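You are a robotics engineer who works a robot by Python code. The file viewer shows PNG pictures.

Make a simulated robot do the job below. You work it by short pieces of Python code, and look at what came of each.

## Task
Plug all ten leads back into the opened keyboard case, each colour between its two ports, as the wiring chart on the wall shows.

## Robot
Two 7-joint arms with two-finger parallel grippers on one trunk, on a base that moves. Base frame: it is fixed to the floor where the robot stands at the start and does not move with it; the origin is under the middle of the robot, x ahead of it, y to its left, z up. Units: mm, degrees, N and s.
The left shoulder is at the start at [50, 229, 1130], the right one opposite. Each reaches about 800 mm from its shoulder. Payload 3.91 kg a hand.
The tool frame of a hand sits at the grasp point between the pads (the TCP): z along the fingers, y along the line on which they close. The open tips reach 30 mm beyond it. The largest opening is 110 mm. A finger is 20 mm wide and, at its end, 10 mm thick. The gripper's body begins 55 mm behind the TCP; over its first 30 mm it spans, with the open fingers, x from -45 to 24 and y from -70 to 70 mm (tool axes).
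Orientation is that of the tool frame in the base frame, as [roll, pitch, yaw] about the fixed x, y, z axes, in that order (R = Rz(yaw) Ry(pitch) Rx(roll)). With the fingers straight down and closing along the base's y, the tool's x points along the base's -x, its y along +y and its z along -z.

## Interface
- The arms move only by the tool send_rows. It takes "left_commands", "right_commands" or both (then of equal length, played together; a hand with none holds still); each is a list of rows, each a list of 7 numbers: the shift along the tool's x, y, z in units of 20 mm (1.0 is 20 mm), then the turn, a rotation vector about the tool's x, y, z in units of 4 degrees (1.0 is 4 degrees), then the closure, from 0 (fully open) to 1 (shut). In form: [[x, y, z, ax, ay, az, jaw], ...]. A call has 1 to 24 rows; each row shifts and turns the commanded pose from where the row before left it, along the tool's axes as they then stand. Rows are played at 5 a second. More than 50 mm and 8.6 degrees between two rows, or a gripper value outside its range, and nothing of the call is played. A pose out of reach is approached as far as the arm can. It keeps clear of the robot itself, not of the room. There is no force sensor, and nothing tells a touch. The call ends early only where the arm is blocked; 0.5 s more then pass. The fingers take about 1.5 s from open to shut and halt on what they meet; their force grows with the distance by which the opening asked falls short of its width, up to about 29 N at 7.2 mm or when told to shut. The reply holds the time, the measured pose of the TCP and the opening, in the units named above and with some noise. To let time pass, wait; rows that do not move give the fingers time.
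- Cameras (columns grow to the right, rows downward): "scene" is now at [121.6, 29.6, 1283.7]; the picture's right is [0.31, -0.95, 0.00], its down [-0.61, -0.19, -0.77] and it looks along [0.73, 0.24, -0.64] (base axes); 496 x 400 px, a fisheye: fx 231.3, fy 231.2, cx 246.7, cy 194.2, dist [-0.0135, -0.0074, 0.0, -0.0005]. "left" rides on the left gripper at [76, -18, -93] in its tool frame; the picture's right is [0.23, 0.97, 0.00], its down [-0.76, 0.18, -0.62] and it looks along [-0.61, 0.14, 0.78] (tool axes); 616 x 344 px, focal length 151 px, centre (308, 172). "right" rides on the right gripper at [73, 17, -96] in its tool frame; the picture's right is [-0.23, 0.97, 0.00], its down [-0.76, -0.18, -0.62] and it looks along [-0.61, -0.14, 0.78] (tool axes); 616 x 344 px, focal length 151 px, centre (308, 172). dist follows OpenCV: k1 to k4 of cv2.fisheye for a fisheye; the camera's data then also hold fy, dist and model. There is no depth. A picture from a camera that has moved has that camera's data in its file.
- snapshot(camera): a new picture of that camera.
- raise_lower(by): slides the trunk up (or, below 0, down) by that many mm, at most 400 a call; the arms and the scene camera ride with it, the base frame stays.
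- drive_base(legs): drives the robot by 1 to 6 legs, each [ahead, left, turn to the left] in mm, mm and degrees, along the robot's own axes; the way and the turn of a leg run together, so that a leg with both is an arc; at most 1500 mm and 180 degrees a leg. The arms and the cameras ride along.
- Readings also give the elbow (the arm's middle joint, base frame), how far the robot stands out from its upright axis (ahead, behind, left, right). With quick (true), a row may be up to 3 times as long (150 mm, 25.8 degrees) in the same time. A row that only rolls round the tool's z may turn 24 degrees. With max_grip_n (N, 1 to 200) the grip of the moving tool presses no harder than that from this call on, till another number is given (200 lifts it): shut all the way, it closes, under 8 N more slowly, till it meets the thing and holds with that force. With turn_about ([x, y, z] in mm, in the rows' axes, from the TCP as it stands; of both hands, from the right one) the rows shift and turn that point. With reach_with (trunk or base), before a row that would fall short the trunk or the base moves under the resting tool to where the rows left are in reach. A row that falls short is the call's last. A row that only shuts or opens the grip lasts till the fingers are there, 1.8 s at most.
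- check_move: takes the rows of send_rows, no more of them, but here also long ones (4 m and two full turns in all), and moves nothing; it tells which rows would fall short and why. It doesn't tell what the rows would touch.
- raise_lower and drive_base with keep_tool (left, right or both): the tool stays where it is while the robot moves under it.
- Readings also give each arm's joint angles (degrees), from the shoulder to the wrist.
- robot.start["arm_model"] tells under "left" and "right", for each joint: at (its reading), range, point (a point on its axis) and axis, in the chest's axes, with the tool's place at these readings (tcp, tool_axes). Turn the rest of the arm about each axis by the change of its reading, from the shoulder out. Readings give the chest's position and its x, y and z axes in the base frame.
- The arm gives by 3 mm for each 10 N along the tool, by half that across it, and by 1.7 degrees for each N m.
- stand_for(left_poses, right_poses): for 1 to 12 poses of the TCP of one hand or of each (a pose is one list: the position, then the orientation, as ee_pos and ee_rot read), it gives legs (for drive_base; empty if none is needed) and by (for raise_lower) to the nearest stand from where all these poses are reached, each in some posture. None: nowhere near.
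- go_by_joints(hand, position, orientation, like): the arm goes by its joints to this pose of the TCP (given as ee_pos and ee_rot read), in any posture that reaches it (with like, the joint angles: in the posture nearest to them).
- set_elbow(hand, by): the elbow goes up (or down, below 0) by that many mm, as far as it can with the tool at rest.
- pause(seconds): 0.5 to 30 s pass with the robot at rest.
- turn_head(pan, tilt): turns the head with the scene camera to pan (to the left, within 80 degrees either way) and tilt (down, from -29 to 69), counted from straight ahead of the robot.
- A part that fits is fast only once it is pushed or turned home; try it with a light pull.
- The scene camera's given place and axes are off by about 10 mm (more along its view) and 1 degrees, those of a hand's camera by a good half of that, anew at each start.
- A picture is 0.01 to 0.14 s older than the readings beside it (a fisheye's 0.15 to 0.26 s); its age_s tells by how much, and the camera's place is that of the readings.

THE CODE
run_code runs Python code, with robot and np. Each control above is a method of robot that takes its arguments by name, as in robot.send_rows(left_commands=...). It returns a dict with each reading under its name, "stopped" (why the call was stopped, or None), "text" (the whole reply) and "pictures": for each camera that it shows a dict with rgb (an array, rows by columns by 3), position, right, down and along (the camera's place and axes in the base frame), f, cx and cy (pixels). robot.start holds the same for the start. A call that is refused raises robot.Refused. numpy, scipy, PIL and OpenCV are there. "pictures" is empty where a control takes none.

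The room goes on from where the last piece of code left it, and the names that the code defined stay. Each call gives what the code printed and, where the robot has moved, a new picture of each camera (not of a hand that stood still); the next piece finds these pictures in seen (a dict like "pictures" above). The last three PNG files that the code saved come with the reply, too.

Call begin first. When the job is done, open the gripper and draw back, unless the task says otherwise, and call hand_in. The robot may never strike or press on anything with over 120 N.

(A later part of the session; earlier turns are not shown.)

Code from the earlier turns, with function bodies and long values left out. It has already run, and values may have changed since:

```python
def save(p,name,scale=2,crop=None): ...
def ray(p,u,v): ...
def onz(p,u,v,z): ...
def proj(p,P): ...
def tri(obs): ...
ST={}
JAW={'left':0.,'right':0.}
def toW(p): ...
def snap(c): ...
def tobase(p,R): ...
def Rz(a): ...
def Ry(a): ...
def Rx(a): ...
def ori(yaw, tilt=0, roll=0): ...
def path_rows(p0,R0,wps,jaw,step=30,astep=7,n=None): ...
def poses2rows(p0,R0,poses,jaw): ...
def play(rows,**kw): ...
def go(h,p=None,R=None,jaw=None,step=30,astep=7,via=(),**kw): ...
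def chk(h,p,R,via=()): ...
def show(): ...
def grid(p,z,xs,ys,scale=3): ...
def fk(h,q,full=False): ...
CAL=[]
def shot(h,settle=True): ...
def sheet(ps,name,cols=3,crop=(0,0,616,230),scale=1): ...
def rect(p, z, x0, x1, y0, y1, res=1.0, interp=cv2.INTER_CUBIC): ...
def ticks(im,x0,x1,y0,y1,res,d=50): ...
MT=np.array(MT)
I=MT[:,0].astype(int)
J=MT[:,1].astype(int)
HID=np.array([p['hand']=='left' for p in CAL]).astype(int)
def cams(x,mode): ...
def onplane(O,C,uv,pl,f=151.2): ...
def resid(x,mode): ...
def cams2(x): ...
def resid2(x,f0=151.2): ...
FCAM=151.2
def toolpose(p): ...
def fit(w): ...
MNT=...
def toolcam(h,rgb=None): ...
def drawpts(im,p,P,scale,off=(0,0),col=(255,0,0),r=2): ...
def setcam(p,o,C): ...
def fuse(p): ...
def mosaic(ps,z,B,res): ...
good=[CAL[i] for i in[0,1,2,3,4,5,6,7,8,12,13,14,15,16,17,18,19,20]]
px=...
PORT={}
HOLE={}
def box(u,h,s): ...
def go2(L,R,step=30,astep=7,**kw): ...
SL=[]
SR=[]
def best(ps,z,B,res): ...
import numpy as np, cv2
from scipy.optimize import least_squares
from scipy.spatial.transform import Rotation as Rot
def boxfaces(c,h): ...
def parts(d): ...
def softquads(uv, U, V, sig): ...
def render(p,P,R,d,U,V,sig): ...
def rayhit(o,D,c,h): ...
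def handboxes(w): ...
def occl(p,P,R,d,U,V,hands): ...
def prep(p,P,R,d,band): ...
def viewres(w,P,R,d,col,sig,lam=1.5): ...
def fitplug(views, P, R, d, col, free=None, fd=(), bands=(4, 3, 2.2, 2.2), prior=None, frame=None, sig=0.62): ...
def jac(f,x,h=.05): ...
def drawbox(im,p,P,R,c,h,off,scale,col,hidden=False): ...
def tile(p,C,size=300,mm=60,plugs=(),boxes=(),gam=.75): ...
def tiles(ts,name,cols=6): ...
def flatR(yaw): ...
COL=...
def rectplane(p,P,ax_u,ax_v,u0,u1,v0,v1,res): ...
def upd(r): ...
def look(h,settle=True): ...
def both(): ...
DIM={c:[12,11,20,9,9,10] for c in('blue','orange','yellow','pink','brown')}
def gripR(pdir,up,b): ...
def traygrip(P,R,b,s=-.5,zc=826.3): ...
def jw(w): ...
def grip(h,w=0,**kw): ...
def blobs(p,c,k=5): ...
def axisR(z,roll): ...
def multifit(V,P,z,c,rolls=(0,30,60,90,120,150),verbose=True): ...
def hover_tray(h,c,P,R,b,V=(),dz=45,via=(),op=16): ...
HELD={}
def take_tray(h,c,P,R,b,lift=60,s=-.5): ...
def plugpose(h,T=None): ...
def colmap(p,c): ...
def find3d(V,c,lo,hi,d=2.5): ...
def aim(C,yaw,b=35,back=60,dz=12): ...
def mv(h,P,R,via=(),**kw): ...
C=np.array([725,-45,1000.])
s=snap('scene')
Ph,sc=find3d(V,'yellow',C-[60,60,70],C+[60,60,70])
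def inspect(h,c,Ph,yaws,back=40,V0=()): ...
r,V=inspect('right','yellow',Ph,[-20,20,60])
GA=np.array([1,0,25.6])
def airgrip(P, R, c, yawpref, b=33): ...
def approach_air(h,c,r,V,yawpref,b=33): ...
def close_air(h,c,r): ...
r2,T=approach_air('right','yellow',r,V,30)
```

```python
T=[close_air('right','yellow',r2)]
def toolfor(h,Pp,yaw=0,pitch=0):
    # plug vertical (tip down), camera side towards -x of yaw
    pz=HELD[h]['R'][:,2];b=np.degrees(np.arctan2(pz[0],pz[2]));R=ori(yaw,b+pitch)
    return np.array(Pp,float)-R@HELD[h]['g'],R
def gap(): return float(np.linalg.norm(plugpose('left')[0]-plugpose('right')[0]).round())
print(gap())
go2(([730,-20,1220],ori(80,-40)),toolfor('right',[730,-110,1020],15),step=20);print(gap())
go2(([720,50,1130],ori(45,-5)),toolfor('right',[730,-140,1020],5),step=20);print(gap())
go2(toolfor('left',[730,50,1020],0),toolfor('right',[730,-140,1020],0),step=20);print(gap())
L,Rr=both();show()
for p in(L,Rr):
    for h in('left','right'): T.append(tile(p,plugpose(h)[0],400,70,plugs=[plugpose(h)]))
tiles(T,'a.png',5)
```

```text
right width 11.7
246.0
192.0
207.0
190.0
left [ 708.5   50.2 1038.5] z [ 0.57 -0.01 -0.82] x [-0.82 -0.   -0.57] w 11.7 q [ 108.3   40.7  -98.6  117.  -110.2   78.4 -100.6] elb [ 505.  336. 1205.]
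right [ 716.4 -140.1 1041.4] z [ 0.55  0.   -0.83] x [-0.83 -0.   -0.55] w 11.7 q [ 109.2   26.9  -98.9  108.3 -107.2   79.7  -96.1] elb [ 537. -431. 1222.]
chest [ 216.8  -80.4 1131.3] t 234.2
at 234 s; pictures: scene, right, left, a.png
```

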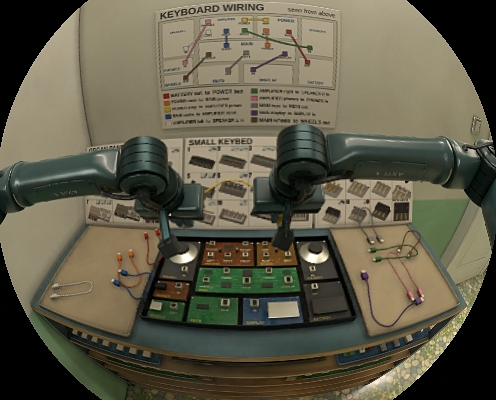

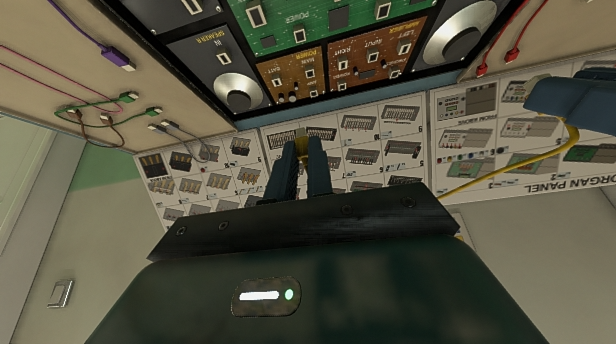

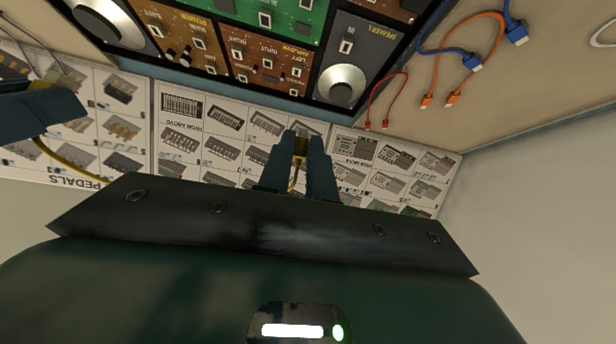

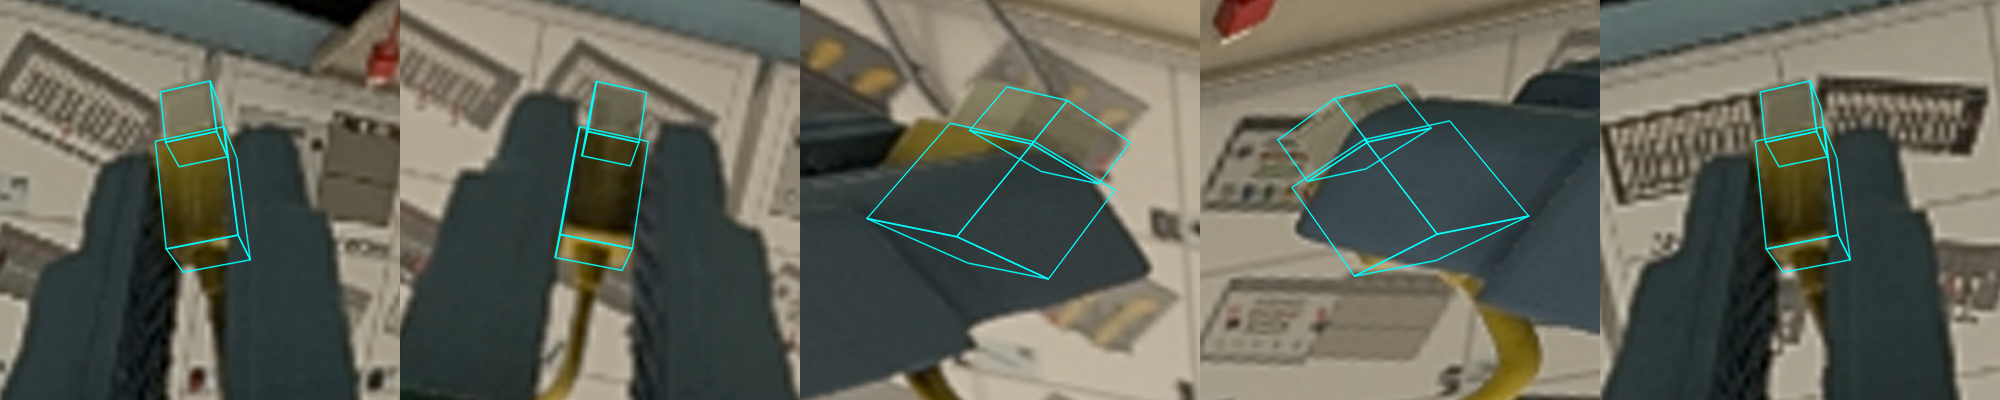

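```python
def fingers(h,T=None,w=None):
    P,R=T or ST[h];w=w or ST[h+'_w'];return [(P,R,[0,s*(w/2+5),0],[10,5,30]) for s in(1,-1)]
T=[]
for p,h in((L,'right'),(Rr,'left')):
    T.append(tile(p,plugpose(h)[0],800,90,plugs=[plugpose(h)],boxes=fingers(h)))
tiles(T,'a.png');print(HELD)
for h in('left','right'):
    for t in ST[h+'_T']: print(h,(t[0]-ST[h][0]).round(1),np.degrees(Rot.from_matrix(t[1]@ST[h][1].T).as_rotvec()).round(2))
```

```text
{'left': {'c': 'yellow', 'g': array([-6.61119989,  0.        , 27.97910546]), 'R': array([[-6.22635656e-17,  8.19152044e-01,  5.73576436e-01],
       [-1.00000000e+00,  2.77555756e-17,  5.55983525e-17],
       [-1.45497412e-16, -5.73576436e-01,  8.19152044e-01]])}, 'right': {'c': 'yellow', 'g': array([ 0.55367726,  0.        , 26.03085906]), 'R': array([[ 0.        , -0.83326453,  0.55287451],
       [ 1.        , -0.        ,  0.        ],
       [ 0.        ,  0.55287451,  0.83326453]])}}
left [-0.5  1.1 -0.1] [-0.09  0.01 -0.02]
left [ 0.  -0.3  0.5] [0.01 0.   0.05]
left [ 0.5 -0.8 -0.4] [ 0.08 -0.01 -0.03]
right [ 0.5  0.3 -0.6] [-0.02  0.07 -0.06]
right [ 0.1 -1.2  0.6] [-0.01 -0.04  0.02]
right [-0.6  0.9 -0. ] [ 0.02 -0.04  0.04]
at 234 s; pictures: a.png
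```

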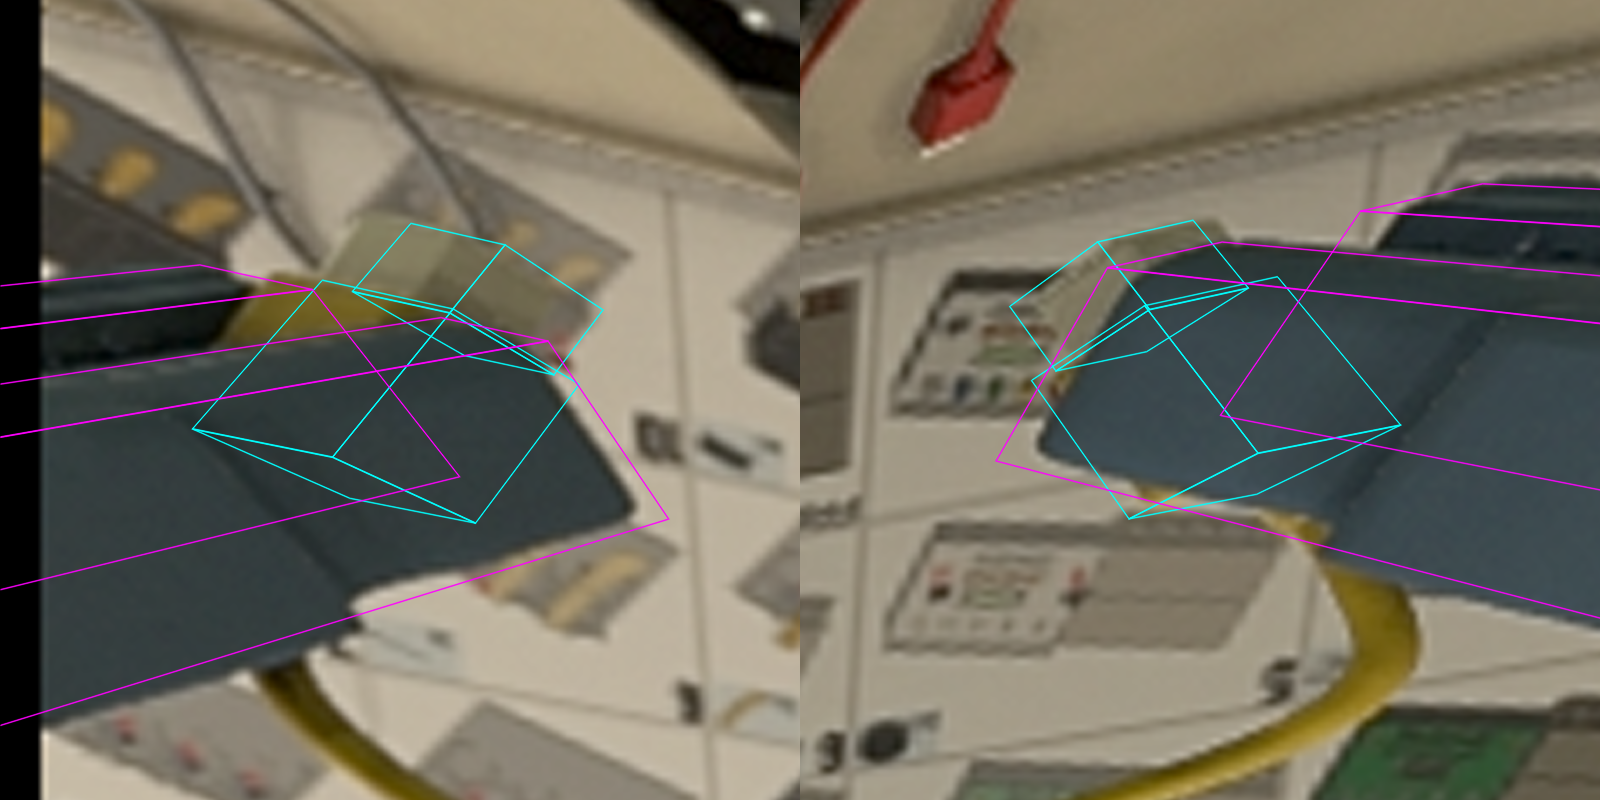

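```python
def undist(uv,k):
    # k rows: df,k1,dcx,dcy
    x=(uv-[308,172]-k[:,2:4])/(151.2+k[:,:1]);r2=(x**2).sum(1,keepdims=True);return x*(1+k[:,1:2]/100*r2)
TP=[(np.mean([t[0] for t in toolpose(p)],0),Rot.from_matrix([t[1] for t in toolpose(p)]).mean().as_matrix()) for p in CAL]
TPp=np.array([t[0] for t in TP]);TPR=np.array([t[1] for t in TP]);HN=('right','left')
def model(x):
    d=x[:144].reshape(24,6);m=x[144:156].reshape(2,6);K=x[156:164].reshape(2,4)
    o=np.array([MNT[HN[k]][0]+m[k,:3] for k in(0,1)])[HID];C=np.array([Rot.from_rotvec(m[k,3:]/100).as_matrix()@MNT[HN[k]][1] for k in(0,1)])[HID]
    R=Rot.from_rotvec(d[:,3:]/100).as_matrix()@TPR
    return TPp+d[:,:3]+np.einsum('nij,nj->ni',R,o),R@C,K
sub=np.random.RandomState(0).choice(len(MT),6000,replace=False)
def res3(x,usek):
    O,C,K=model(x);K=K*usek;n=np.array([x[165]/1000,x[166]/1000,1]);out=[]
    for idx,uv in((I[sub],MT[sub,2:4]),(J[sub],MT[sub,4:6])):
        d=np.einsum('nij,nj->ni',C[idx],np.c_[undist(uv,K[HID[idx]]),np.ones(len(uv))]);t=(834.5+x[164]-(O[idx]-[720,-80,0])@n)/(d@n);out.append(O[idx]+d*t[:,None])
    e=(out[0]-out[1])[:,:2].ravel()/.3;e=np.sign(e)*np.sqrt(2*(np.sqrt(1+e**2)-1))*.4
    return np.r_[e,(x[:144].reshape(24,6)/[.4,.4,.4,.1,.1,.1]).ravel(),x[156:164]*.05]
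for usek in([0,0,0,0],[1,0,0,0],[1,1,1,1]):
    q=least_squares(res3,np.zeros(167),args=(np.array(usek),),max_nfev=15)
    sd=np.sqrt(np.diag(np.linalg.inv(q.jac.T@q.jac)))
    print(usek,round(q.cost,1),'\n',q.x[144:156].reshape(2,6).round(2),q.x[156:164].round(2),q.x[164:].round(2),'\n sd',sd[144:].round(2))
```

```text
[0, 0, 0, 0] 892.5 
 [[-0.61 -0.18  1.07  0.01  0.01 -0.1 ]
 [-0.48  0.07  1.03  0.01 -0.03 -0.06]] [-0.  0.  0.  0. -0. -0. -0.  0.] [ 0.02 -0.28  1.49] 
 sd [ 0.17  0.15  0.46  0.04  0.05  0.11  0.17  0.15  0.45  0.04  0.06  0.11
 20.   20.   20.   20.   20.   20.   20.   20.    0.37  0.68  0.66]
[1, 0, 0, 0] 883.0 
 [[-0.13 -0.02  0.7   0.02 -0.02 -0.07]
 [-0.22  0.03  0.87  0.01 -0.05 -0.05]] [ 0.56 -0.    0.    0.    0.31  0.   -0.    0.  ] [-0.1  -0.13  1.26] 
 sd [ 0.2   0.16  0.47  0.04  0.05  0.11  0.21  0.15  0.46  0.04  0.06  0.11
  0.13 20.   20.   20.    0.14 20.   20.   20.    0.38  0.67  0.67]
[1, 1, 1, 1] 850.9 
 [[-0.38 -0.64  1.29 -0.    0.19 -0.13]
 [-0.91 -0.41  1.61  0.11  0.33 -0.12]] [ 0.13 -0.01 -0.44 -0.42 -0.18 -0.02 -0.48 -0.62] [-0.05 -0.62  0.44] 
 sd [0.35 0.19 0.63 0.06 0.16 0.11 0.36 0.19 0.63 0.05 0.16 0.11 0.3  0.03
 0.07 0.25 0.34 0.03 0.08 0.26 0.38 0.69 0.73]
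at 234 s; pictures: none, as the robot has not moved
```

```python
_model=model
def model(x):
    O,C,K=_model(x);return O,C,np.array([[0,0,-.5,-.5]]*2)
q=least_squares(res3,np.zeros(167),args=(np.ones(4),),max_nfev=15);print(q.cost,q.x[144:156].reshape(2,6).round(2),q.x[164:].round(2))
O,C,K=model(q.x);m=q.x[144:156].reshape(2,6)
MNT={HN[k]:(MNT[HN[k]][0]+m[k,:3],Rot.from_rotvec(m[k,3:]/100).as_matrix()@MNT[HN[k]][1]) for k in(0,1)};print(MNT)
def setcam(p,o,C):
    p['position']=o;p['right'],p['down'],p['along']=C[:,0],C[:,1],C[:,2];p['f']=FCAM;p['cx']=307.5;p['cy']=171.5;return p
def toolcam(h,rgb=None): return setcam(dict(rgb=rgb),*MNT[h])
def recam(p): o,C=MNT[p['hand']];return setcam(p,p['P']+p['Rt']@o,p['Rt']@C)
for k,p in enumerate(CAL): setcam(p,O[k],C[k])
for p in SL+SR+[L,Rr]: recam(p)
ZB=834.5+q.x[164];zs=np.arange(845,850,.5);sc=[]
for z in zs:
    sc.append(sum(float(np.nanmean(np.hypot(*np.gradient(np.nanmean(mosaic(good,z,(x-12,x+12,y-12,y+12),3),0).mean(-1)))**2)) for x,y,_ in[PORT[n] for n in('main_audio','main_power','main_keys','amp_input','pow_main','keys','display','main_display')]))
k=np.polyfit(zs-847,sc,2);ZP=847-k[1]/2/k[0];print(ZB,ZP)
for n in px:
    x,y,_=PORT[n];A=mosaic(CAL,ZP,(x-13,x+13,y-13,y+13),6)
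    w=np.nan_to_num(np.array([(np.linalg.norm(np.diff(proj(p,[[x,y,ZP],[x+1,y,ZP]]),axis=0))*np.linalg.norm(np.diff(proj(p,[[x,y,ZP],[x,y+1,ZP]]),axis=0))) for p in CAL]))
    ok=~np.isnan(A).any((1,2,3));idx=[i for i in np.argsort(-w) if ok[i]][:9];g=np.median(A[idx],0).mean(-1)
    X,Y=np.meshgrid(x+13-(np.arange(156)+.5)/6,y+13-(np.arange(156)+.5)/6,indexing='ij');big=HOLE[n][0]>12
    def f(q):
        a=np.radians(-1);U=(X-q[0])*np.cos(a)+(Y-q[1])*np.sin(a);V=-(X-q[0])*np.sin(a)+(Y-q[1])*np.cos(a)
        return (q[7]+q[8]*box(U,q[3],q[10])*box(V,q[4],q[10])-q[9]*box(U,q[5],q[10])*box(V,q[6],q[10])-g)[::2,::2].ravel()
    z=least_squares(f,[x,y,-1,9 if big else 7.2,9 if big else 7.2,HOLE[n][0]/2,HOLE[n][1]/2,70,90,130,.8],loss='soft_l1',f_scale=8).x
    print(n,z[:2].round(2),(z[:2]-[x,y]).round(2));PORT[n]=np.array([z[0],z[1],ZP])
T=[tile(p,plugpose(h)[0],700,90,plugs=[plugpose(h)],boxes=fingers(h)) for p,h in((L,'right'),(Rr,'left'),(L,'left'),(Rr,'right'))]
tiles(T,'a.png',2)
```

```text
851.863400717177 [[-0.49 -0.74  1.48 -0.01  0.24 -0.14]
 [-0.73 -0.46  1.42  0.1   0.24 -0.14]] [-0.07 -0.53  0.62]
{'right': (array([ 70.37698675,  22.4993835 , -97.93518536]), array([[-0.2284691 , -0.75785705, -0.61110929],
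       [ 0.97344318, -0.16848191, -0.15499106],
       [ 0.01450021, -0.63029084,  0.77622368]])), 'left': (array([ 62.4345769 ,  -7.96849087, -91.69552466]), array([[ 0.22493316, -0.76464605, -0.60392176],
       [ 0.97435224,  0.18067411,  0.13414385],
       [ 0.00654046, -0.61860592,  0.7856742 ]]))}
834.4318200825664 847.306640609266
amp_phones [844.38  24.6 ] [-1.04 -0.49]
amp_power [842.84 -70.96] [-0.66  0.21]
pow_amp [ 842.06 -126.75] [-0.7   0.62]
amp_left [800.56  25.27] [-0.9  -0.62]
amp_input [799.86 -22.53] [-0.76 -0.32]
amp_right [799.09 -70.3 ] [-0.48  0.17]
pow_main [ 798.27 -126.07] [-0.52  0.56]
pow_batt [ 797.29 -185.8 ] [-0.31  0.91]
spkL [743.79  87.87] [-0.14 -1.08]
main_audio [742.11 -21.64] [-0.12 -0.45]
main_power [ 740.5  -129.16] [-0.04  0.54]
spkR [ 738.71 -242.7 ] [0.31 1.13]
main_wheels [711.02  26.65] [ 0.03 -0.78]
main_keys [709.43 -72.92] [ 0.08 -0.12]
main_display [ 707.91 -174.47] [0.31 0.82]
phones [688.16  92.71] [ 0.13 -1.26]
batt [ 681.09 -235.75] [0.53 0.97]
keys [644.47 -24.09] [ 0.49 -0.59]
display [643.46 -89.8 ] [ 0.54 -0.23]
wheels [628.39  93.42] [ 0.22 -1.22]
at 234 s; pictures: a.png
```

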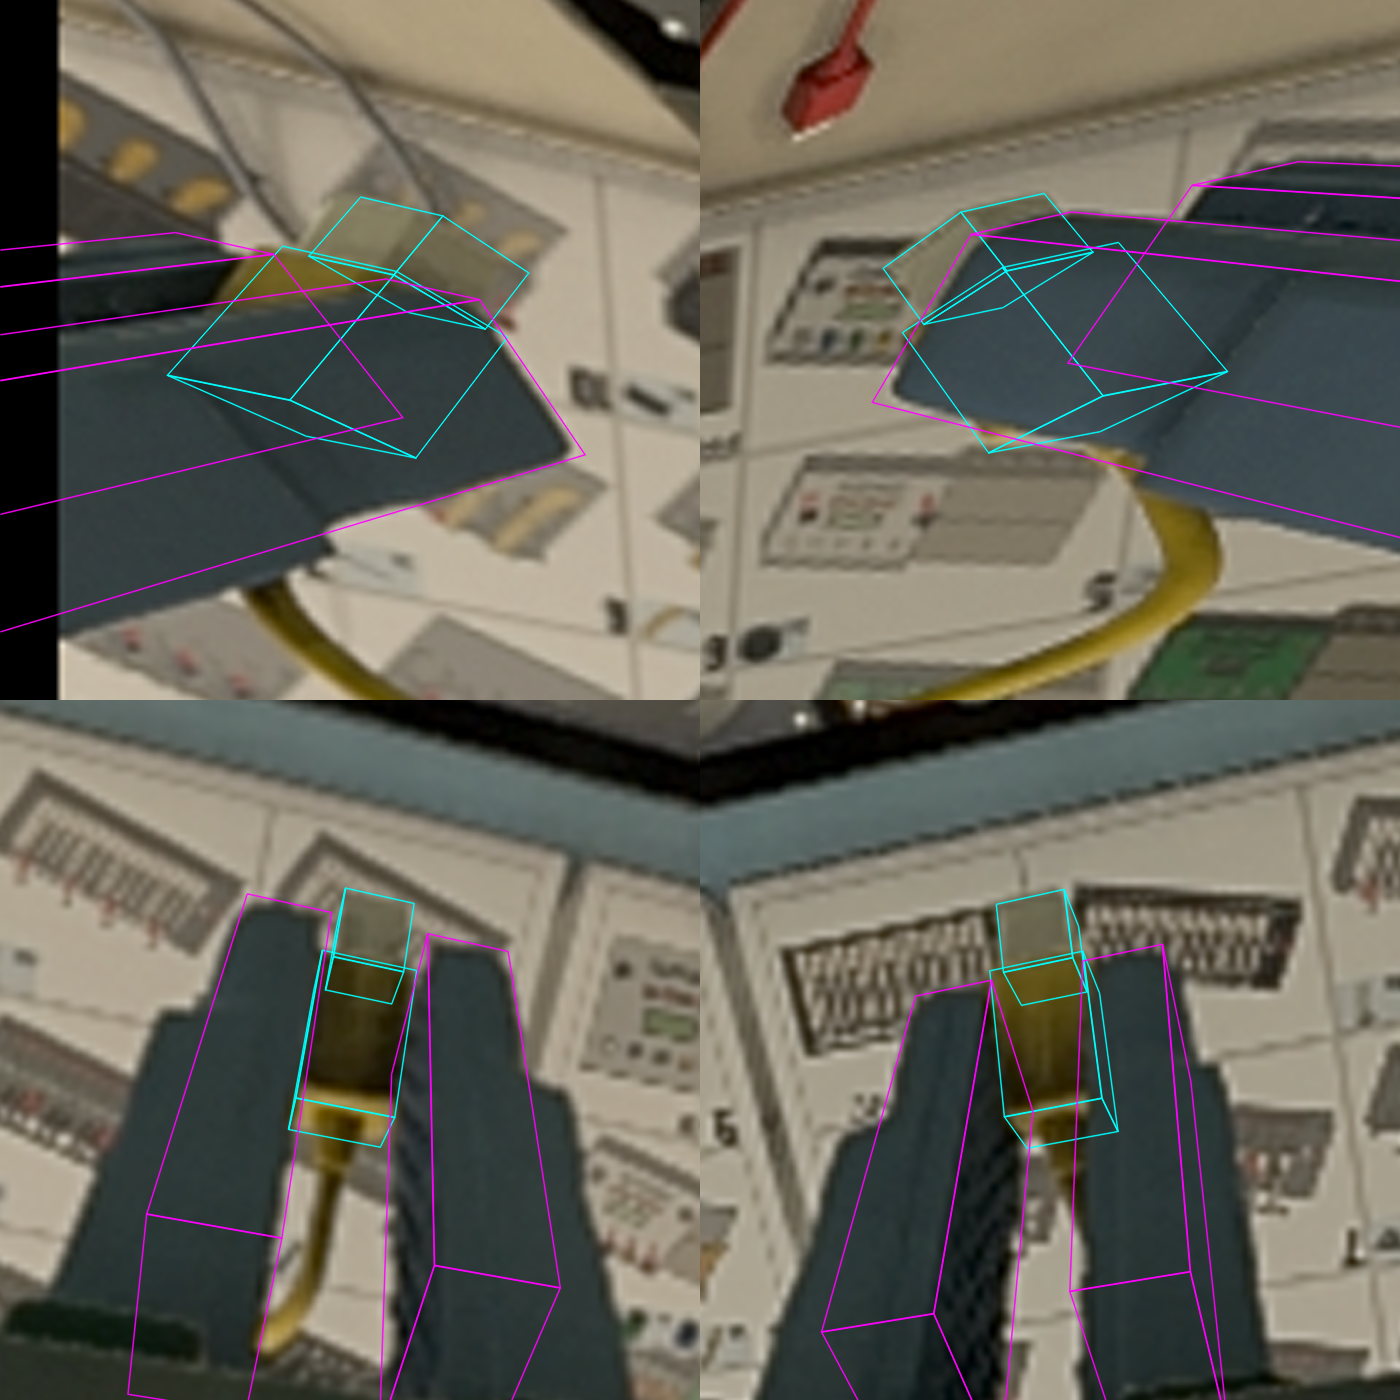

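```python
PSZ={n:((18.2,18.2,14.4,10.4) if HOLE[n][0]>12 else (14.2,14.2,10.4,10.4 if HOLE[n][1]>8 else 6.4)) for n in PORT}
RC=Rz(-1.0);USED={}
def portquads(n):
    s=PSZ[n];sq=np.array([[1,1,0],[-1,1,0],[-1,-1,0],[1,-1,0.]])
    return np.array([PORT[n]+(sq*[s[0]/2,s[1]/2,0])@RC.T,PORT[n]+(sq*[s[2]/2,s[3]/2,0])@RC.T])
def portmatch(p,n,plugs=(),rng=2.5):
    Q=portquads(n);uv=proj(p,Q.reshape(-1,3))
    if not np.isfinite(uv).all() or uv.min()<5 or uv[:,0].max()>610 or uv[:,1].max()>338: return None
    uv=uv.reshape(2,4,2);ar=cv2.contourArea(uv[0].astype(np.float32))
    if ar<25: return None
    u0,v0=np.floor(uv[0].min(0)-4).astype(int);u1,v1=np.ceil(uv[0].max(0)+5).astype(int)
    U,V=np.meshgrid(np.arange(u0,u1),np.arange(v0,v1));U=U.ravel().astype(float);V=V.ravel().astype(float)
    D=np.outer((U-p['cx'])/p['f'],p['right'])+np.outer((V-p['cy'])/p['f'],p['down'])+p['along'];D/=np.linalg.norm(D,axis=1)[:,None];o=p['position'];dd=np.linalg.norm(PORT[n]-o)
    oc=np.zeros(len(U),bool)
    for (HP,HR,w) in p['hands']:
        for c,h in handboxes(w): oc|=rayhit(HR.T@(o-HP),D@HR,c,h+1.2)<dd+8
    for (P,R,d) in plugs:
        for c,h in parts(d): oc|=rayhit(R.T@(o-P),D@R,c,h+1.2)<dd+8
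    near=softquads(uv[:1],U,V,1.6)[0]>.06
    if oc[near].mean()>.35: return None
    sel=near&~oc;U=U[sel];V=V[sel];g=p['rgb'][V.astype(int),U.astype(int)].astype(float);g=g.min(1)*.5+g.mean(1)*.5
    def f(x):
        a=softquads(uv+x,U,V,.62);A=np.c_[1-a[0],a[0]-a[1],a[1]];c=np.linalg.lstsq(A,g,rcond=None)[0];return A@c-g,c
    cand=[(dx,dy) for dx in np.arange(-rng,rng+.1,.5) for dy in np.arange(-rng,rng+.1,.5)]
    def cost(x):
        r,c=f(np.array(x));return (r**2).sum()+(1e9 if c[1]<max(c[0],c[2]) else 0)
    s=least_squares(lambda x:f(x)[0],min(cand,key=cost),diff_step=None,x_scale=1.,max_nfev=10);r2=1-(s.fun**2).mean()/g.var()
    return (s.x,r2,ar) if r2>.6 and abs(s.x).max()<rng+.5 else None
def localize(p,target=None,plugs=(),verbose=False):
    recam(p);M=[]
    for n in PORT:
        if n in USED or np.linalg.norm(PORT[n]-p['position'])>330: continue
        m=portmatch(p,n,plugs)
        if m: M.append((n,proj(p,PORT[n])[0]+m[0],m[1],m[2]))
    if not M: p['loc']=None;return p
    o=p['position'].copy();C=np.stack([p['right'],p['down'],p['along']],1);X=np.array([PORT[m[0]] for m in M]);uv=np.array([m[1] for m in M])
    w=np.array([(3 if m[0]==target else 1)*(m[2]-.5)*2/.25 for m in M])
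    def f(x):
        setcam(p,o+x[:3],Rot.from_rotvec(x[3:]/100).as_matrix()@C);return np.r_[((proj(p,X)-uv)*w[:,None]).ravel(),x[:3]/.7,x[3:]/.15]
    s=least_squares(f,np.zeros(6),loss='soft_l1',jac=lambda x:jac(f,x,.01));f(s.x);e=proj(p,X)-uv
    p['loc']=s.x;print(p['hand'],'loc',s.x.round(1),len(M),'rms',np.sqrt((e**2).mean()).round(2),[(e[i].round(2),round(m[2],2)) for i,m in enumerate(M) if m[0]==target])
    if verbose: print([(m[0],e[i].round(1),round(m[2],2)) for i,m in enumerate(M)])
    return p
def portbox(n): s=PSZ[n];return [(PORT[n],RC,[0,0,0],[s[0]/2,s[1]/2,1e-3]),(PORT[n],RC,[0,0,0],[s[2]/2,s[3]/2,1e-3])]
def other(h): return 'left' if h=='right' else 'right'
def measure(h,n,free=(1,1,1,0,1,0),size=450,mm=60):
    own=look(h);ob=look(other(h),False);pl=[plugpose(k) for k in HELD]
    for p in(own,ob): localize(p,n,pl)
    P,R,d=plugpose(h);c=HELD[h]['c']
    off=own['loc'][:3] if own['loc'] is not None else np.zeros(3)
    r=fitplug([own,ob],P+off,R,d,COL[c],free=free,frame=ST[h][1],bands=(3,2.2,2.2))
    tip=r[0]+r[1][:,2]*20
    print('tip-port',(tip-PORT[n]).round(2),'axis',r[1][:,2].round(3),'cost',round(r[3],1),'g',(ST[h][1].T@(r[0]-off-ST[h][0])).round(1),'was',HELD[h]['g'].round(1))
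    T=[tile(p,tip,size,mm,plugs=[r[:3]],boxes=portbox(n)) for p in(own,ob)]+[tile(p,tip,size,mm) for p in(own,ob)]
    return r,tip,T,(own,ob),off
n='amp_power'
tl=toolfor('left',PORT[n]+[0,0,20+10],-1);tr=toolfor('right',[830,-245,925],10)
print(chk('left',*tl)['text'],chk('right',*tr)['text'])
go2(toolfor('left',[830,-65,930],-1),toolfor('right',[820,-245,945],10),step=20)
go2(tl,tr,step=12);show()
r,tip,T,VV,off=measure('left',n);tiles(T,'a.png',4)
```

```text
left hand would fall short: row 1 (row 1: the arm would meet the other arm; short by 37.0 mm and 0.0 degrees; another posture of the arm reaches the last pose; with reach_with the robot looks for a place from which the rows are in reach) every row is in reach
left [821.7 -71.9 896.5] z [ 0.58 -0.01 -0.82] x [-0.82  0.02 -0.58] w 11.7 q [  90.1   10.5 -104.9   76.7 -121.9   63.8 -102.7] elb [ 573.  186. 1126.]
right [ 816.6 -247.3  947.9] z [ 0.54  0.1  -0.83] x [-0.82 -0.15 -0.55] w 11.7 q [  97.6   39.1 -105.    92.8 -110.7   56.2 -127.6] elb [ 518. -491. 1159.]
chest [ 216.   -80.1 1130.7] t 238.5
left loc [-0.5  0.7  0.2  0.  -0.   0. ] 8 rms 0.05 [(array([0.05, 0.03]), np.float64(0.76))]
right loc [-0.9  0.3 -0.2  0.   0.   0.1] 6 rms 0.07 []
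tip-port [-1.43 -0.98 11.51] axis [ 0.116 -0.001 -0.993] cost 9.1 g [-4.5 -0.4 25.1] was [-6.6  0.  28. ]
at 239 s; pictures: scene, right, left, a.png
```

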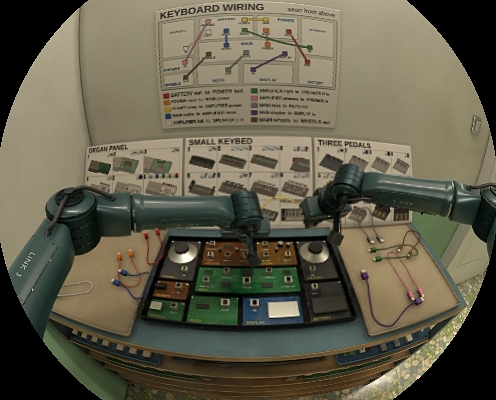

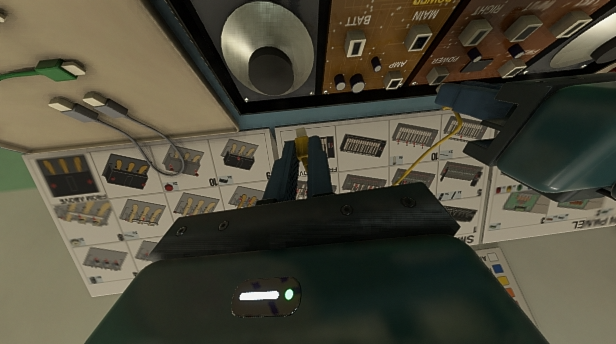

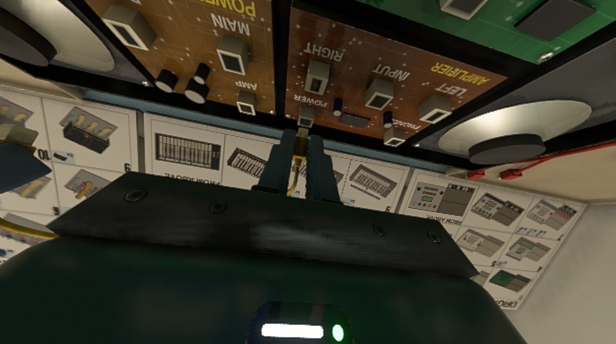

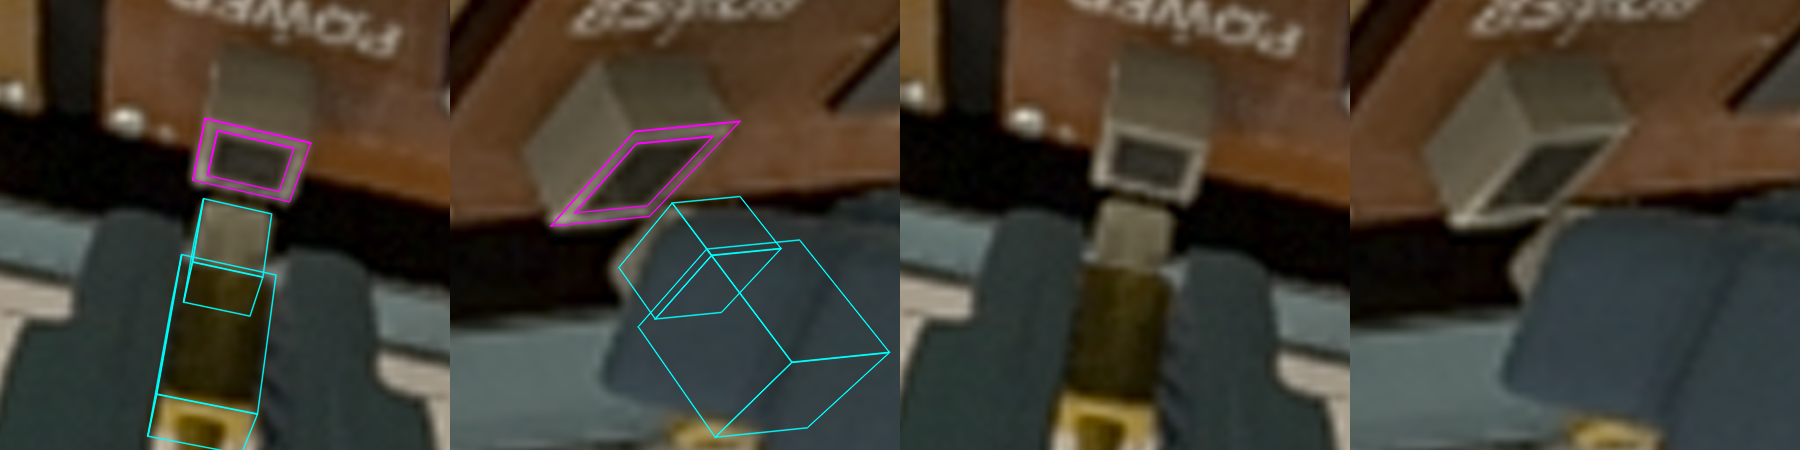

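```python
def chk2(Lt,Rt):
    return robot.check_move(left_commands=path_rows(*ST['left'],[Lt],JAW['left'],n=4),right_commands=path_rows(*ST['right'],[Rt],JAW['right'],n=4))['text']
def mv2(Lt,Rt,**kw):
    t=chk2(Lt,Rt)
    if 'every' not in t: print('NO',t[:400]);return False
    go2(Lt,Rt,**kw);return True
go('left',ST['left'][0]+[0,0,50],None,step=15)
mv2(toolfor('left',[730,-40,1015],0),toolfor('right',[810,-200,940],25),step=20);show()
b0=look('right');go('left',ST['left'][0]-[0,0,25],None,step=10)
own=look('left');ob=look('right',False)
for p in(own,ob): localize(p,None,[plugpose(k) for k in HELD])
P,R,d=plugpose('left');tip=P+R[:,2]*15
tiles([tile(ob,tip,600,60,plugs=[(P,R,d)]),tile(ob,tip,600,60),tile(b0,tip,600,60)],'a.png')
```

```text
left [ 711.4  -38.  1035.2] z [ 0.57  0.   -0.82] x [-0.82 -0.01 -0.57] w 11.7 q [ 106.2   23.8  -96.5  108.1 -110.7   82.5  -92.9] elb [ 547.  254. 1211.]
right [ 797.4 -206.1  961.2] z [ 0.5   0.23 -0.84] x [-0.76 -0.35 -0.55] w 11.7 q [  98.1   38.2 -103.    95.3 -104.8   53.9 -140.8] elb [ 518. -486. 1162.]
chest [ 216.1  -80.1 1130.7] t 242.2
left loc [ 0.3  0.2 -0.6 -0.  -0.   0.1] 13 rms 0.04 []
right loc [-0.2  0.6  0.2  0.1  0.   0. ] 8 rms 0.03 []
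at 244 s; pictures: scene, right, left, a.png
```

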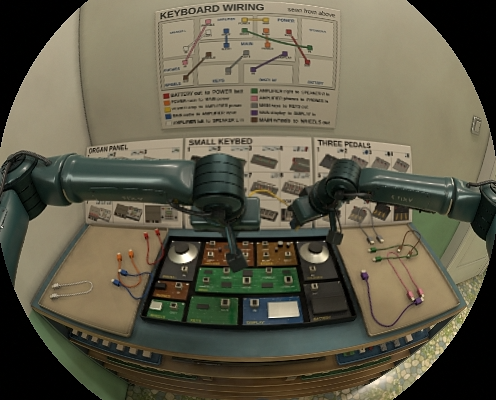

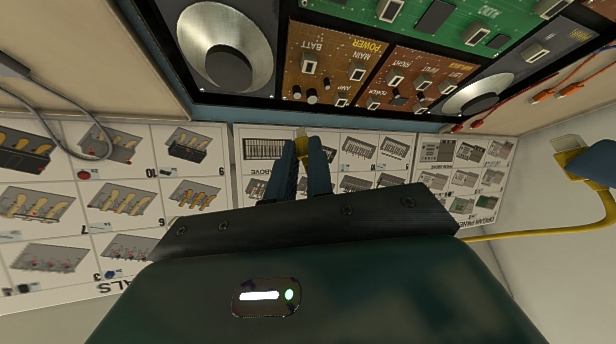

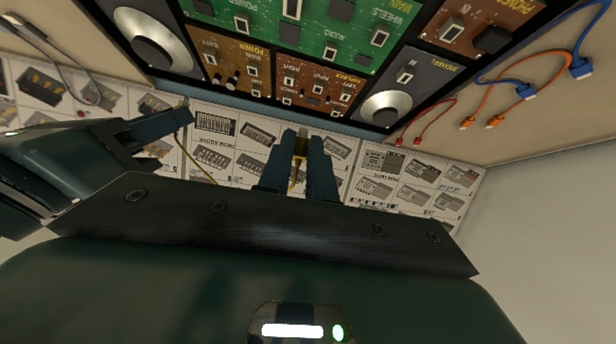

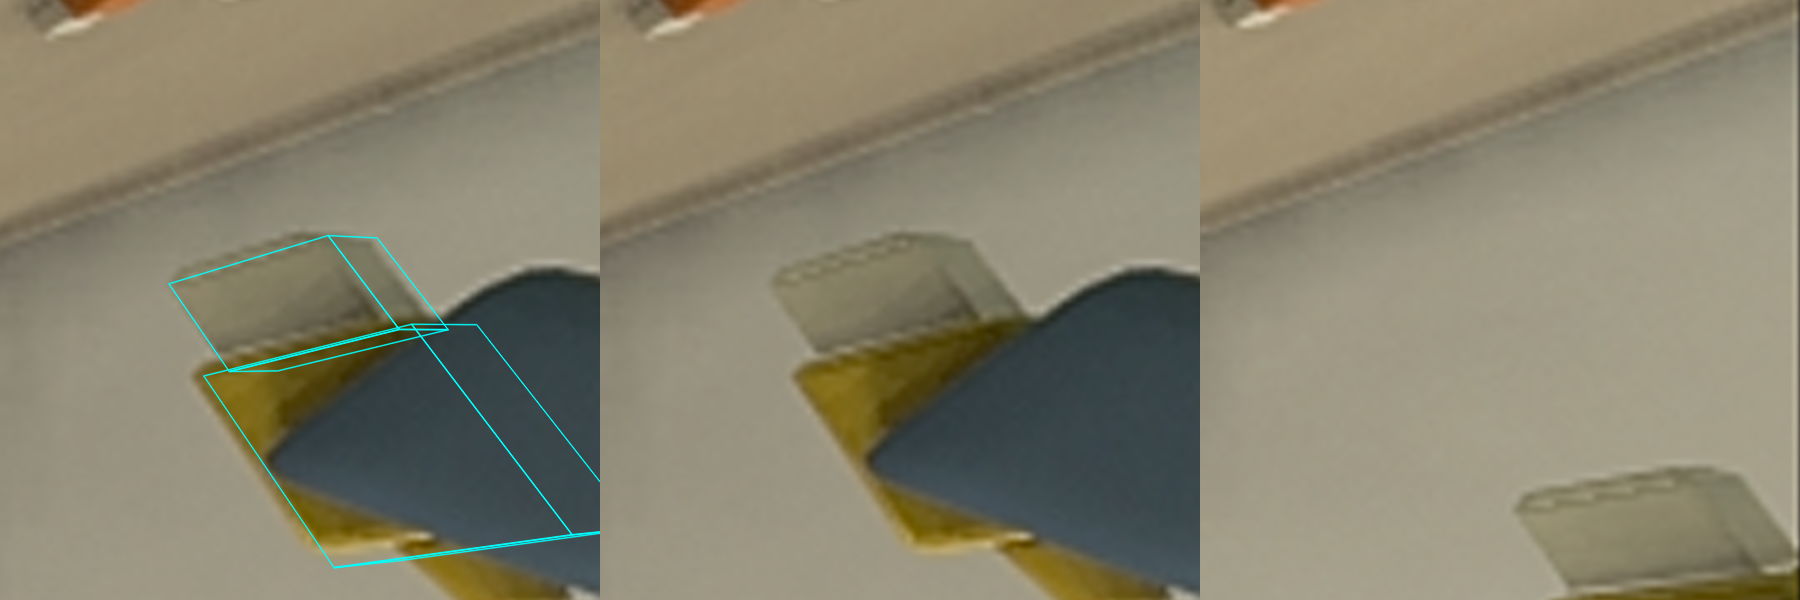

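```python
src2=r'''
def handboxes(w):
    B=[(np.array([0.,0,-80]),np.array([23.,72,25])),(np.array([-33.,0,-82]),np.array([12.,30,18]))]
    for s in(1,-1):
        B+=[(np.array([0,s*(w/2+5.2),0]),np.array([10.2,5.2,29.8])),(np.array([0,s*(w/2+8),-25]),np.array([10.2,8,30.]))]
    return B
'''
exec(src2)
off=own['loc'][:3];Ht=(ST['left'][0]+off,ST['left'][1])
P,R,d=plugpose('left',Ht)
for fd in([],[1,2,5],[0,1,2,3,4,5]):
    r=fitplug([own,ob],P,R,d,COL['yellow'],free=[1,1,1,0,1,0],frame=Ht[1],bands=(3,2.2,2.2),fd=fd)
    Rr_=Ht[1].T@r[1];print((Ht[1].T@(r[0]-Ht[0])).round(2),'tip',(Ht[1].T@(r[0]+r[1][:,2]*(r[2][2]/2+r[2][5])-Ht[0])).round(2),np.degrees(np.arctan2(Rr_[0,2],Rr_[2,2])).round(1),r[2].round(1),round(r[3],2))
    if not fd: r0=r
tiles([tile(p,tip,450,50,plugs=[q[:3]]) for q in(r0,r) for p in(own,ob)],'a.png')
```

```text
[-6.15  0.05 28.75] tip [ 4.96  0.05 45.38] 33.8 [12. 11. 20.  9.  9. 10.] 10.46
[-6.13  0.04 28.62] tip [4.670e+00 4.000e-02 4.452e+01] 34.2 [12.  11.4 19.1  9.   9.   9.7] 9.44
[-6.    0.05 28.47] tip [ 4.84  0.05 44.45] 34.1 [16.1 10.7 19.   8.6  8.6  9.8] 9.26
at 244 s; pictures: a.png
```

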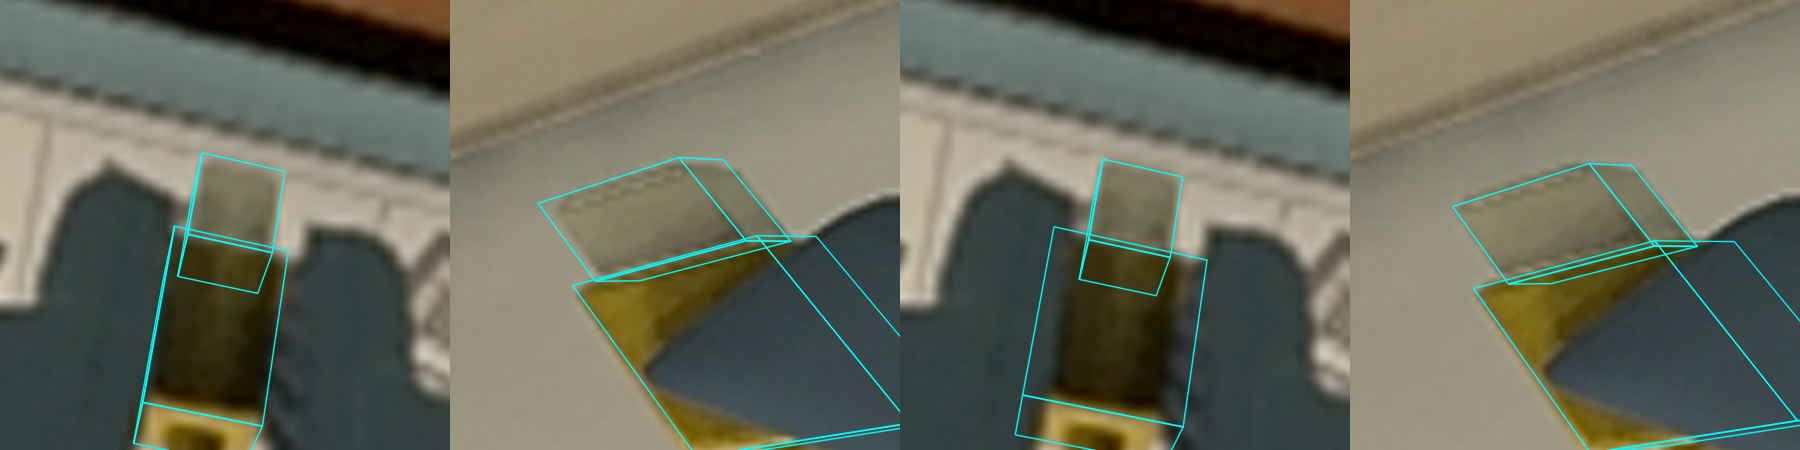

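```python
def sideview(p,P,R,Ht,yoff,res=20,u=(-12,12),v=(-14,24),gam=.7):
    z=R[:,2];y=Ht[1][:,1];y=y*np.sign(y@(p['position']-P));hdir=np.cross(Ht[1][:,1],z)
    uu=u[0]+(np.arange(int((u[1]-u[0])*res))+.5)/res;vv=v[0]+(np.arange(int((v[1]-v[0])*res))+.5)/res
    X=P+y*yoff+uu[None,:,None]*hdir+vv[:,None,None]*z
    uv=np.nan_to_num(proj(p,X.reshape(-1,3)),nan=-99).reshape(len(vv),len(uu),2).astype(np.float32)
    return cv2.remap(p['rgb'],uv[...,0],uv[...,1],cv2.INTER_CUBIC),uu,vv
def gridim(im,uu,vv,d=2):
    im=im.astype(float);im=np.clip((im-20)*1.6,0,255).astype(np.uint8).copy()
    for a in range(-20,21,d):
        for b in range(-20,30,d):
            if uu[0]<a<uu[-1] and vv[0]<b<vv[-1]: cv2.circle(im,(int(np.argmin(abs(uu-a))),int(np.argmin(abs(vv-b)))),2 if(a==0 or b%10==0) else 1,(255,0,0),-1)
    return im
tiles([gridim(*sideview(ob,*r0[:2],Ht,yo)) for yo in(4,6)],'a.png')
im,uu,vv=sideview(ob,*r0[:2],Ht,4);g=im[(vv>14)&(vv<17.5)].mean(0);print(np.c_[uu,g][::8].round(1)[12:48])
```

```text
[[ -7.2 128.  122.3 100.9]
 [ -6.8 128.1 122.8 101.1]
 [ -6.4 127.6 122.1 101.2]
 [ -6.  128.6 122.7 102.2]
 [ -5.6 128.1 122.5 101.8]
 [ -5.2 127.9 122.  101.3]
 [ -4.8 130.  123.6 102.2]
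 [ -4.4 130.5 123.6 100.7]
 [ -4.  114.7 106.8  81.5]
 [ -3.6 112.2 104.1  77. ]
 [ -3.2 113.7 105.9  77.6]
 [ -2.8 112.3 104.4  76.4]
 [ -2.4 111.5 103.7  76.1]
 [ -2.  109.8 102.7  75.4]
 [ -1.6 106.8 100.3  73.7]
 [ -1.2 104.8  98.4  72.1]
 [ -0.8 105.4  98.7  72.1]
 [ -0.4 105.2  98.7  72.1]
 [  0.  105.1  98.2  72.2]
 [  0.4 104.5  97.7  71.9]
 [  0.8 103.9  97.1  70.9]
 [  1.2 103.8  96.7  70.5]
 [  1.6 102.9  96.5  70.2]
 [  2.  103.1  96.9  70.3]
 [  2.4 102.9  96.1  70.2]
 [  2.8 101.9  95.4  69.6]
 [  3.2 100.8  94.5  68.3]
 [  3.6  99.6  93.1  67.8]
 [  4.   99.3  92.6  67.8]
 [  4.4  92.9  88.7  64. ]
 [  4.8  95.6  92.9  68.6]
 [  5.2  95.2  93.7  69.4]
 [  5.6  95.1  93.9  69.3]
 [  6.   94.9  92.9  69.1]
 [  6.4 102.5  99.5  76.3]
 [  6.8 129.5 125.  103.3]]
at 244 s; pictures: a.png
```

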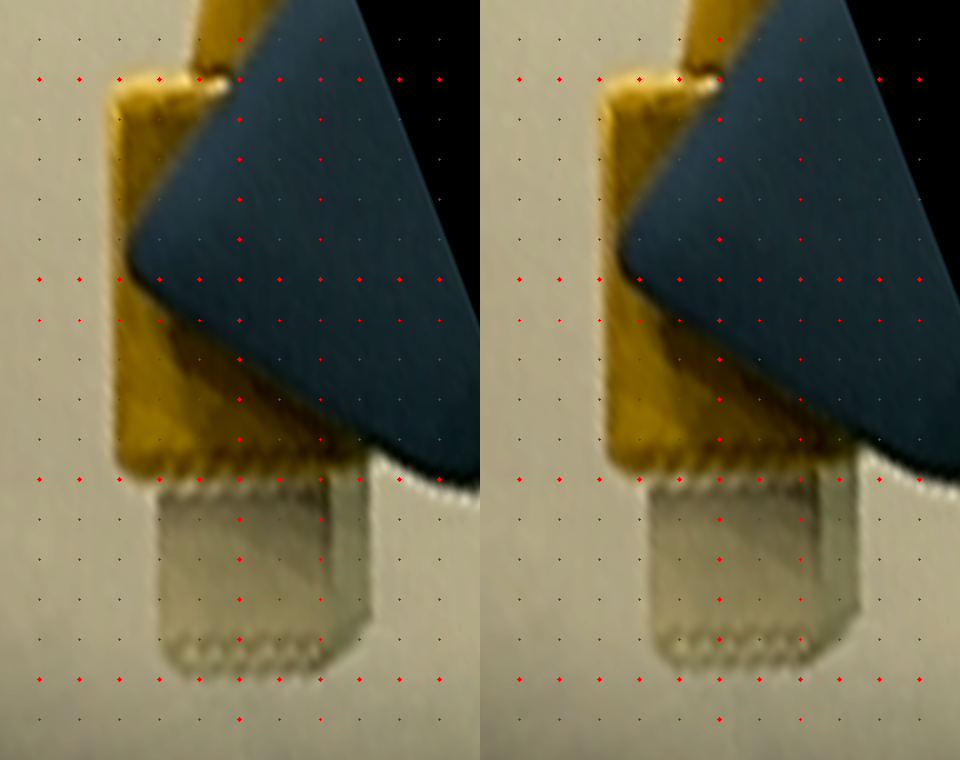

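```python
DIM={c:[12.2,11.6,20,8.5,8.5,9.6] for c in('blue','orange','yellow','pink','brown')}
DIM.update({c:[12.2,11.6,20,8.5,4.5,9.6] for c in('red','white','green')});DIM.update({c:[16.2,11.6,20,12.5,8.5,9.6] for c in('gray','purple')})
def truepose(p):
    o,C=MNT[p['hand']];R=np.stack([p['right'],p['down'],p['along']],1)@C.T;return p['position']-R@o,R
def fit_inhand(h,own,ob):
    for p in(own,ob): localize(p,None,[plugpose(k) for k in HELD])
    Ht=truepose(own);Ho=truepose(ob)
    for p in(own,ob): p['hands']=[(*Ht,own['w']),(*Ho,ob['w'])]
    P,R,d=plugpose(h,Ht);c=HELD[h]['c']
    r=fitplug([own,ob],P,R,d,COL[c],free=[1,1,1,0,1,0],frame=Ht[1],bands=(5,4,3,2.2,2.2))
    g=Ht[1].T@(r[0]-Ht[0]);Rr=Ht[1].T@r[1];print('g',g.round(2),'was',HELD[h]['g'].round(1),'b',np.degrees(np.arctan2(Rr[0,2],Rr[2,2])).round(1),'cost',round(r[3],1))
    HELD[h]['g']=g;HELD[h]['R']=Rr
    im,uu,vv=sideview(ob,r[0],r[1],Ht,4.25 if abs(Rr[1,0])<.5 and DIM[c][4]>6 or abs(Rr[1,0])>.5 else 2.25,res=10,u=(-20,20),v=(-15,25))
    tip=r[0]+r[1][:,2]*12
    return [tile(own,tip,400,60,plugs=[r[:3]]),tile(ob,tip,400,50,plugs=[r[:3]]),gridim(im,uu,vv)]
def rel(h,d,n=2,**kw):
    R=ST[h][1];v=R.T@np.array(d,float)/20/n
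    return upd(robot.send_rows(**{h+'_commands':[[*map(float,v),0,0,0,JAW[h]]]*n},**kw))
def tipnow(h,n,fit=True):
    p=localize(look(h),n,[plugpose(k) for k in HELD]);Ht=truepose(p);P,R,d=plugpose(h,Ht);p['hands'][0 if h=='left' else 1]=(*Ht,p['w'])
    e=P+R[:,2]*20-PORT[n];s=''
    if fit:
        v=P-p['position'];v/=np.linalg.norm(v);y=Ht[1][:,1];F=np.stack([y,np.cross(v,y),v],1)
        r=fitplug([p],P,R,d,COL[HELD[h]['c']],free=[1,1,0,0,0,0],frame=F,bands=(3,2.2));s='slip '+str((r[0]-P).round(1))
    print('tip-port',e.round(2),'axis',R[:,2].round(3),s)
    return e,p,tile(p,PORT[n]+[0,0,8],400,60,plugs=[(P,R,d)],boxes=portbox(n))
T=fit_inhand('left',own,ob)
mv2(toolfor('left',[830,-65,930],-1),toolfor('right',[830,-245,945],10),step=20)
mv2(toolfor('left',PORT[n]+[0,0,20+7],-1),toolfor('right',[830,-245,925],10),step=12)
for i in range(3):
    e,p,t=tipnow('left',n)
    if np.linalg.norm(e[:2])<.3: break
    rel('left',[-e[0],-e[1],0])
tiles(T+[t],'a.png')
```

```text
left loc [ 0.3  0.2 -0.6 -0.  -0.   0.1] 13 rms 0.04 []
right loc [-0.2  0.6  0.2  0.1  0.   0. ] 8 rms 0.03 []
g [-5.94 -0.06 28.7 ] was [-6.6  0.  28. ] b 34.2 cost 9.9
left loc [-0.5  0.4 -0.5  0.1  0.  -0.1] 8 rms 0.06 [(array([0.01, 0.02]), np.float64(0.7))]
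tip-port [-0.11  1.03  7.42] axis [-0.006  0.002 -1.   ] slip [-0.  -0.  -0.1]
left loc [-0.2  0.6 -0.5  0.1  0.   0.1] 8 rms 0.07 [(array([0.03, 0.02]), np.float64(0.72))]
tip-port [-0.18 -0.16  7.41] axis [-0.005  0.001 -1.   ] slip [-0.   0.  -0.1]
at 249 s; pictures: scene, right, left, a.png
```

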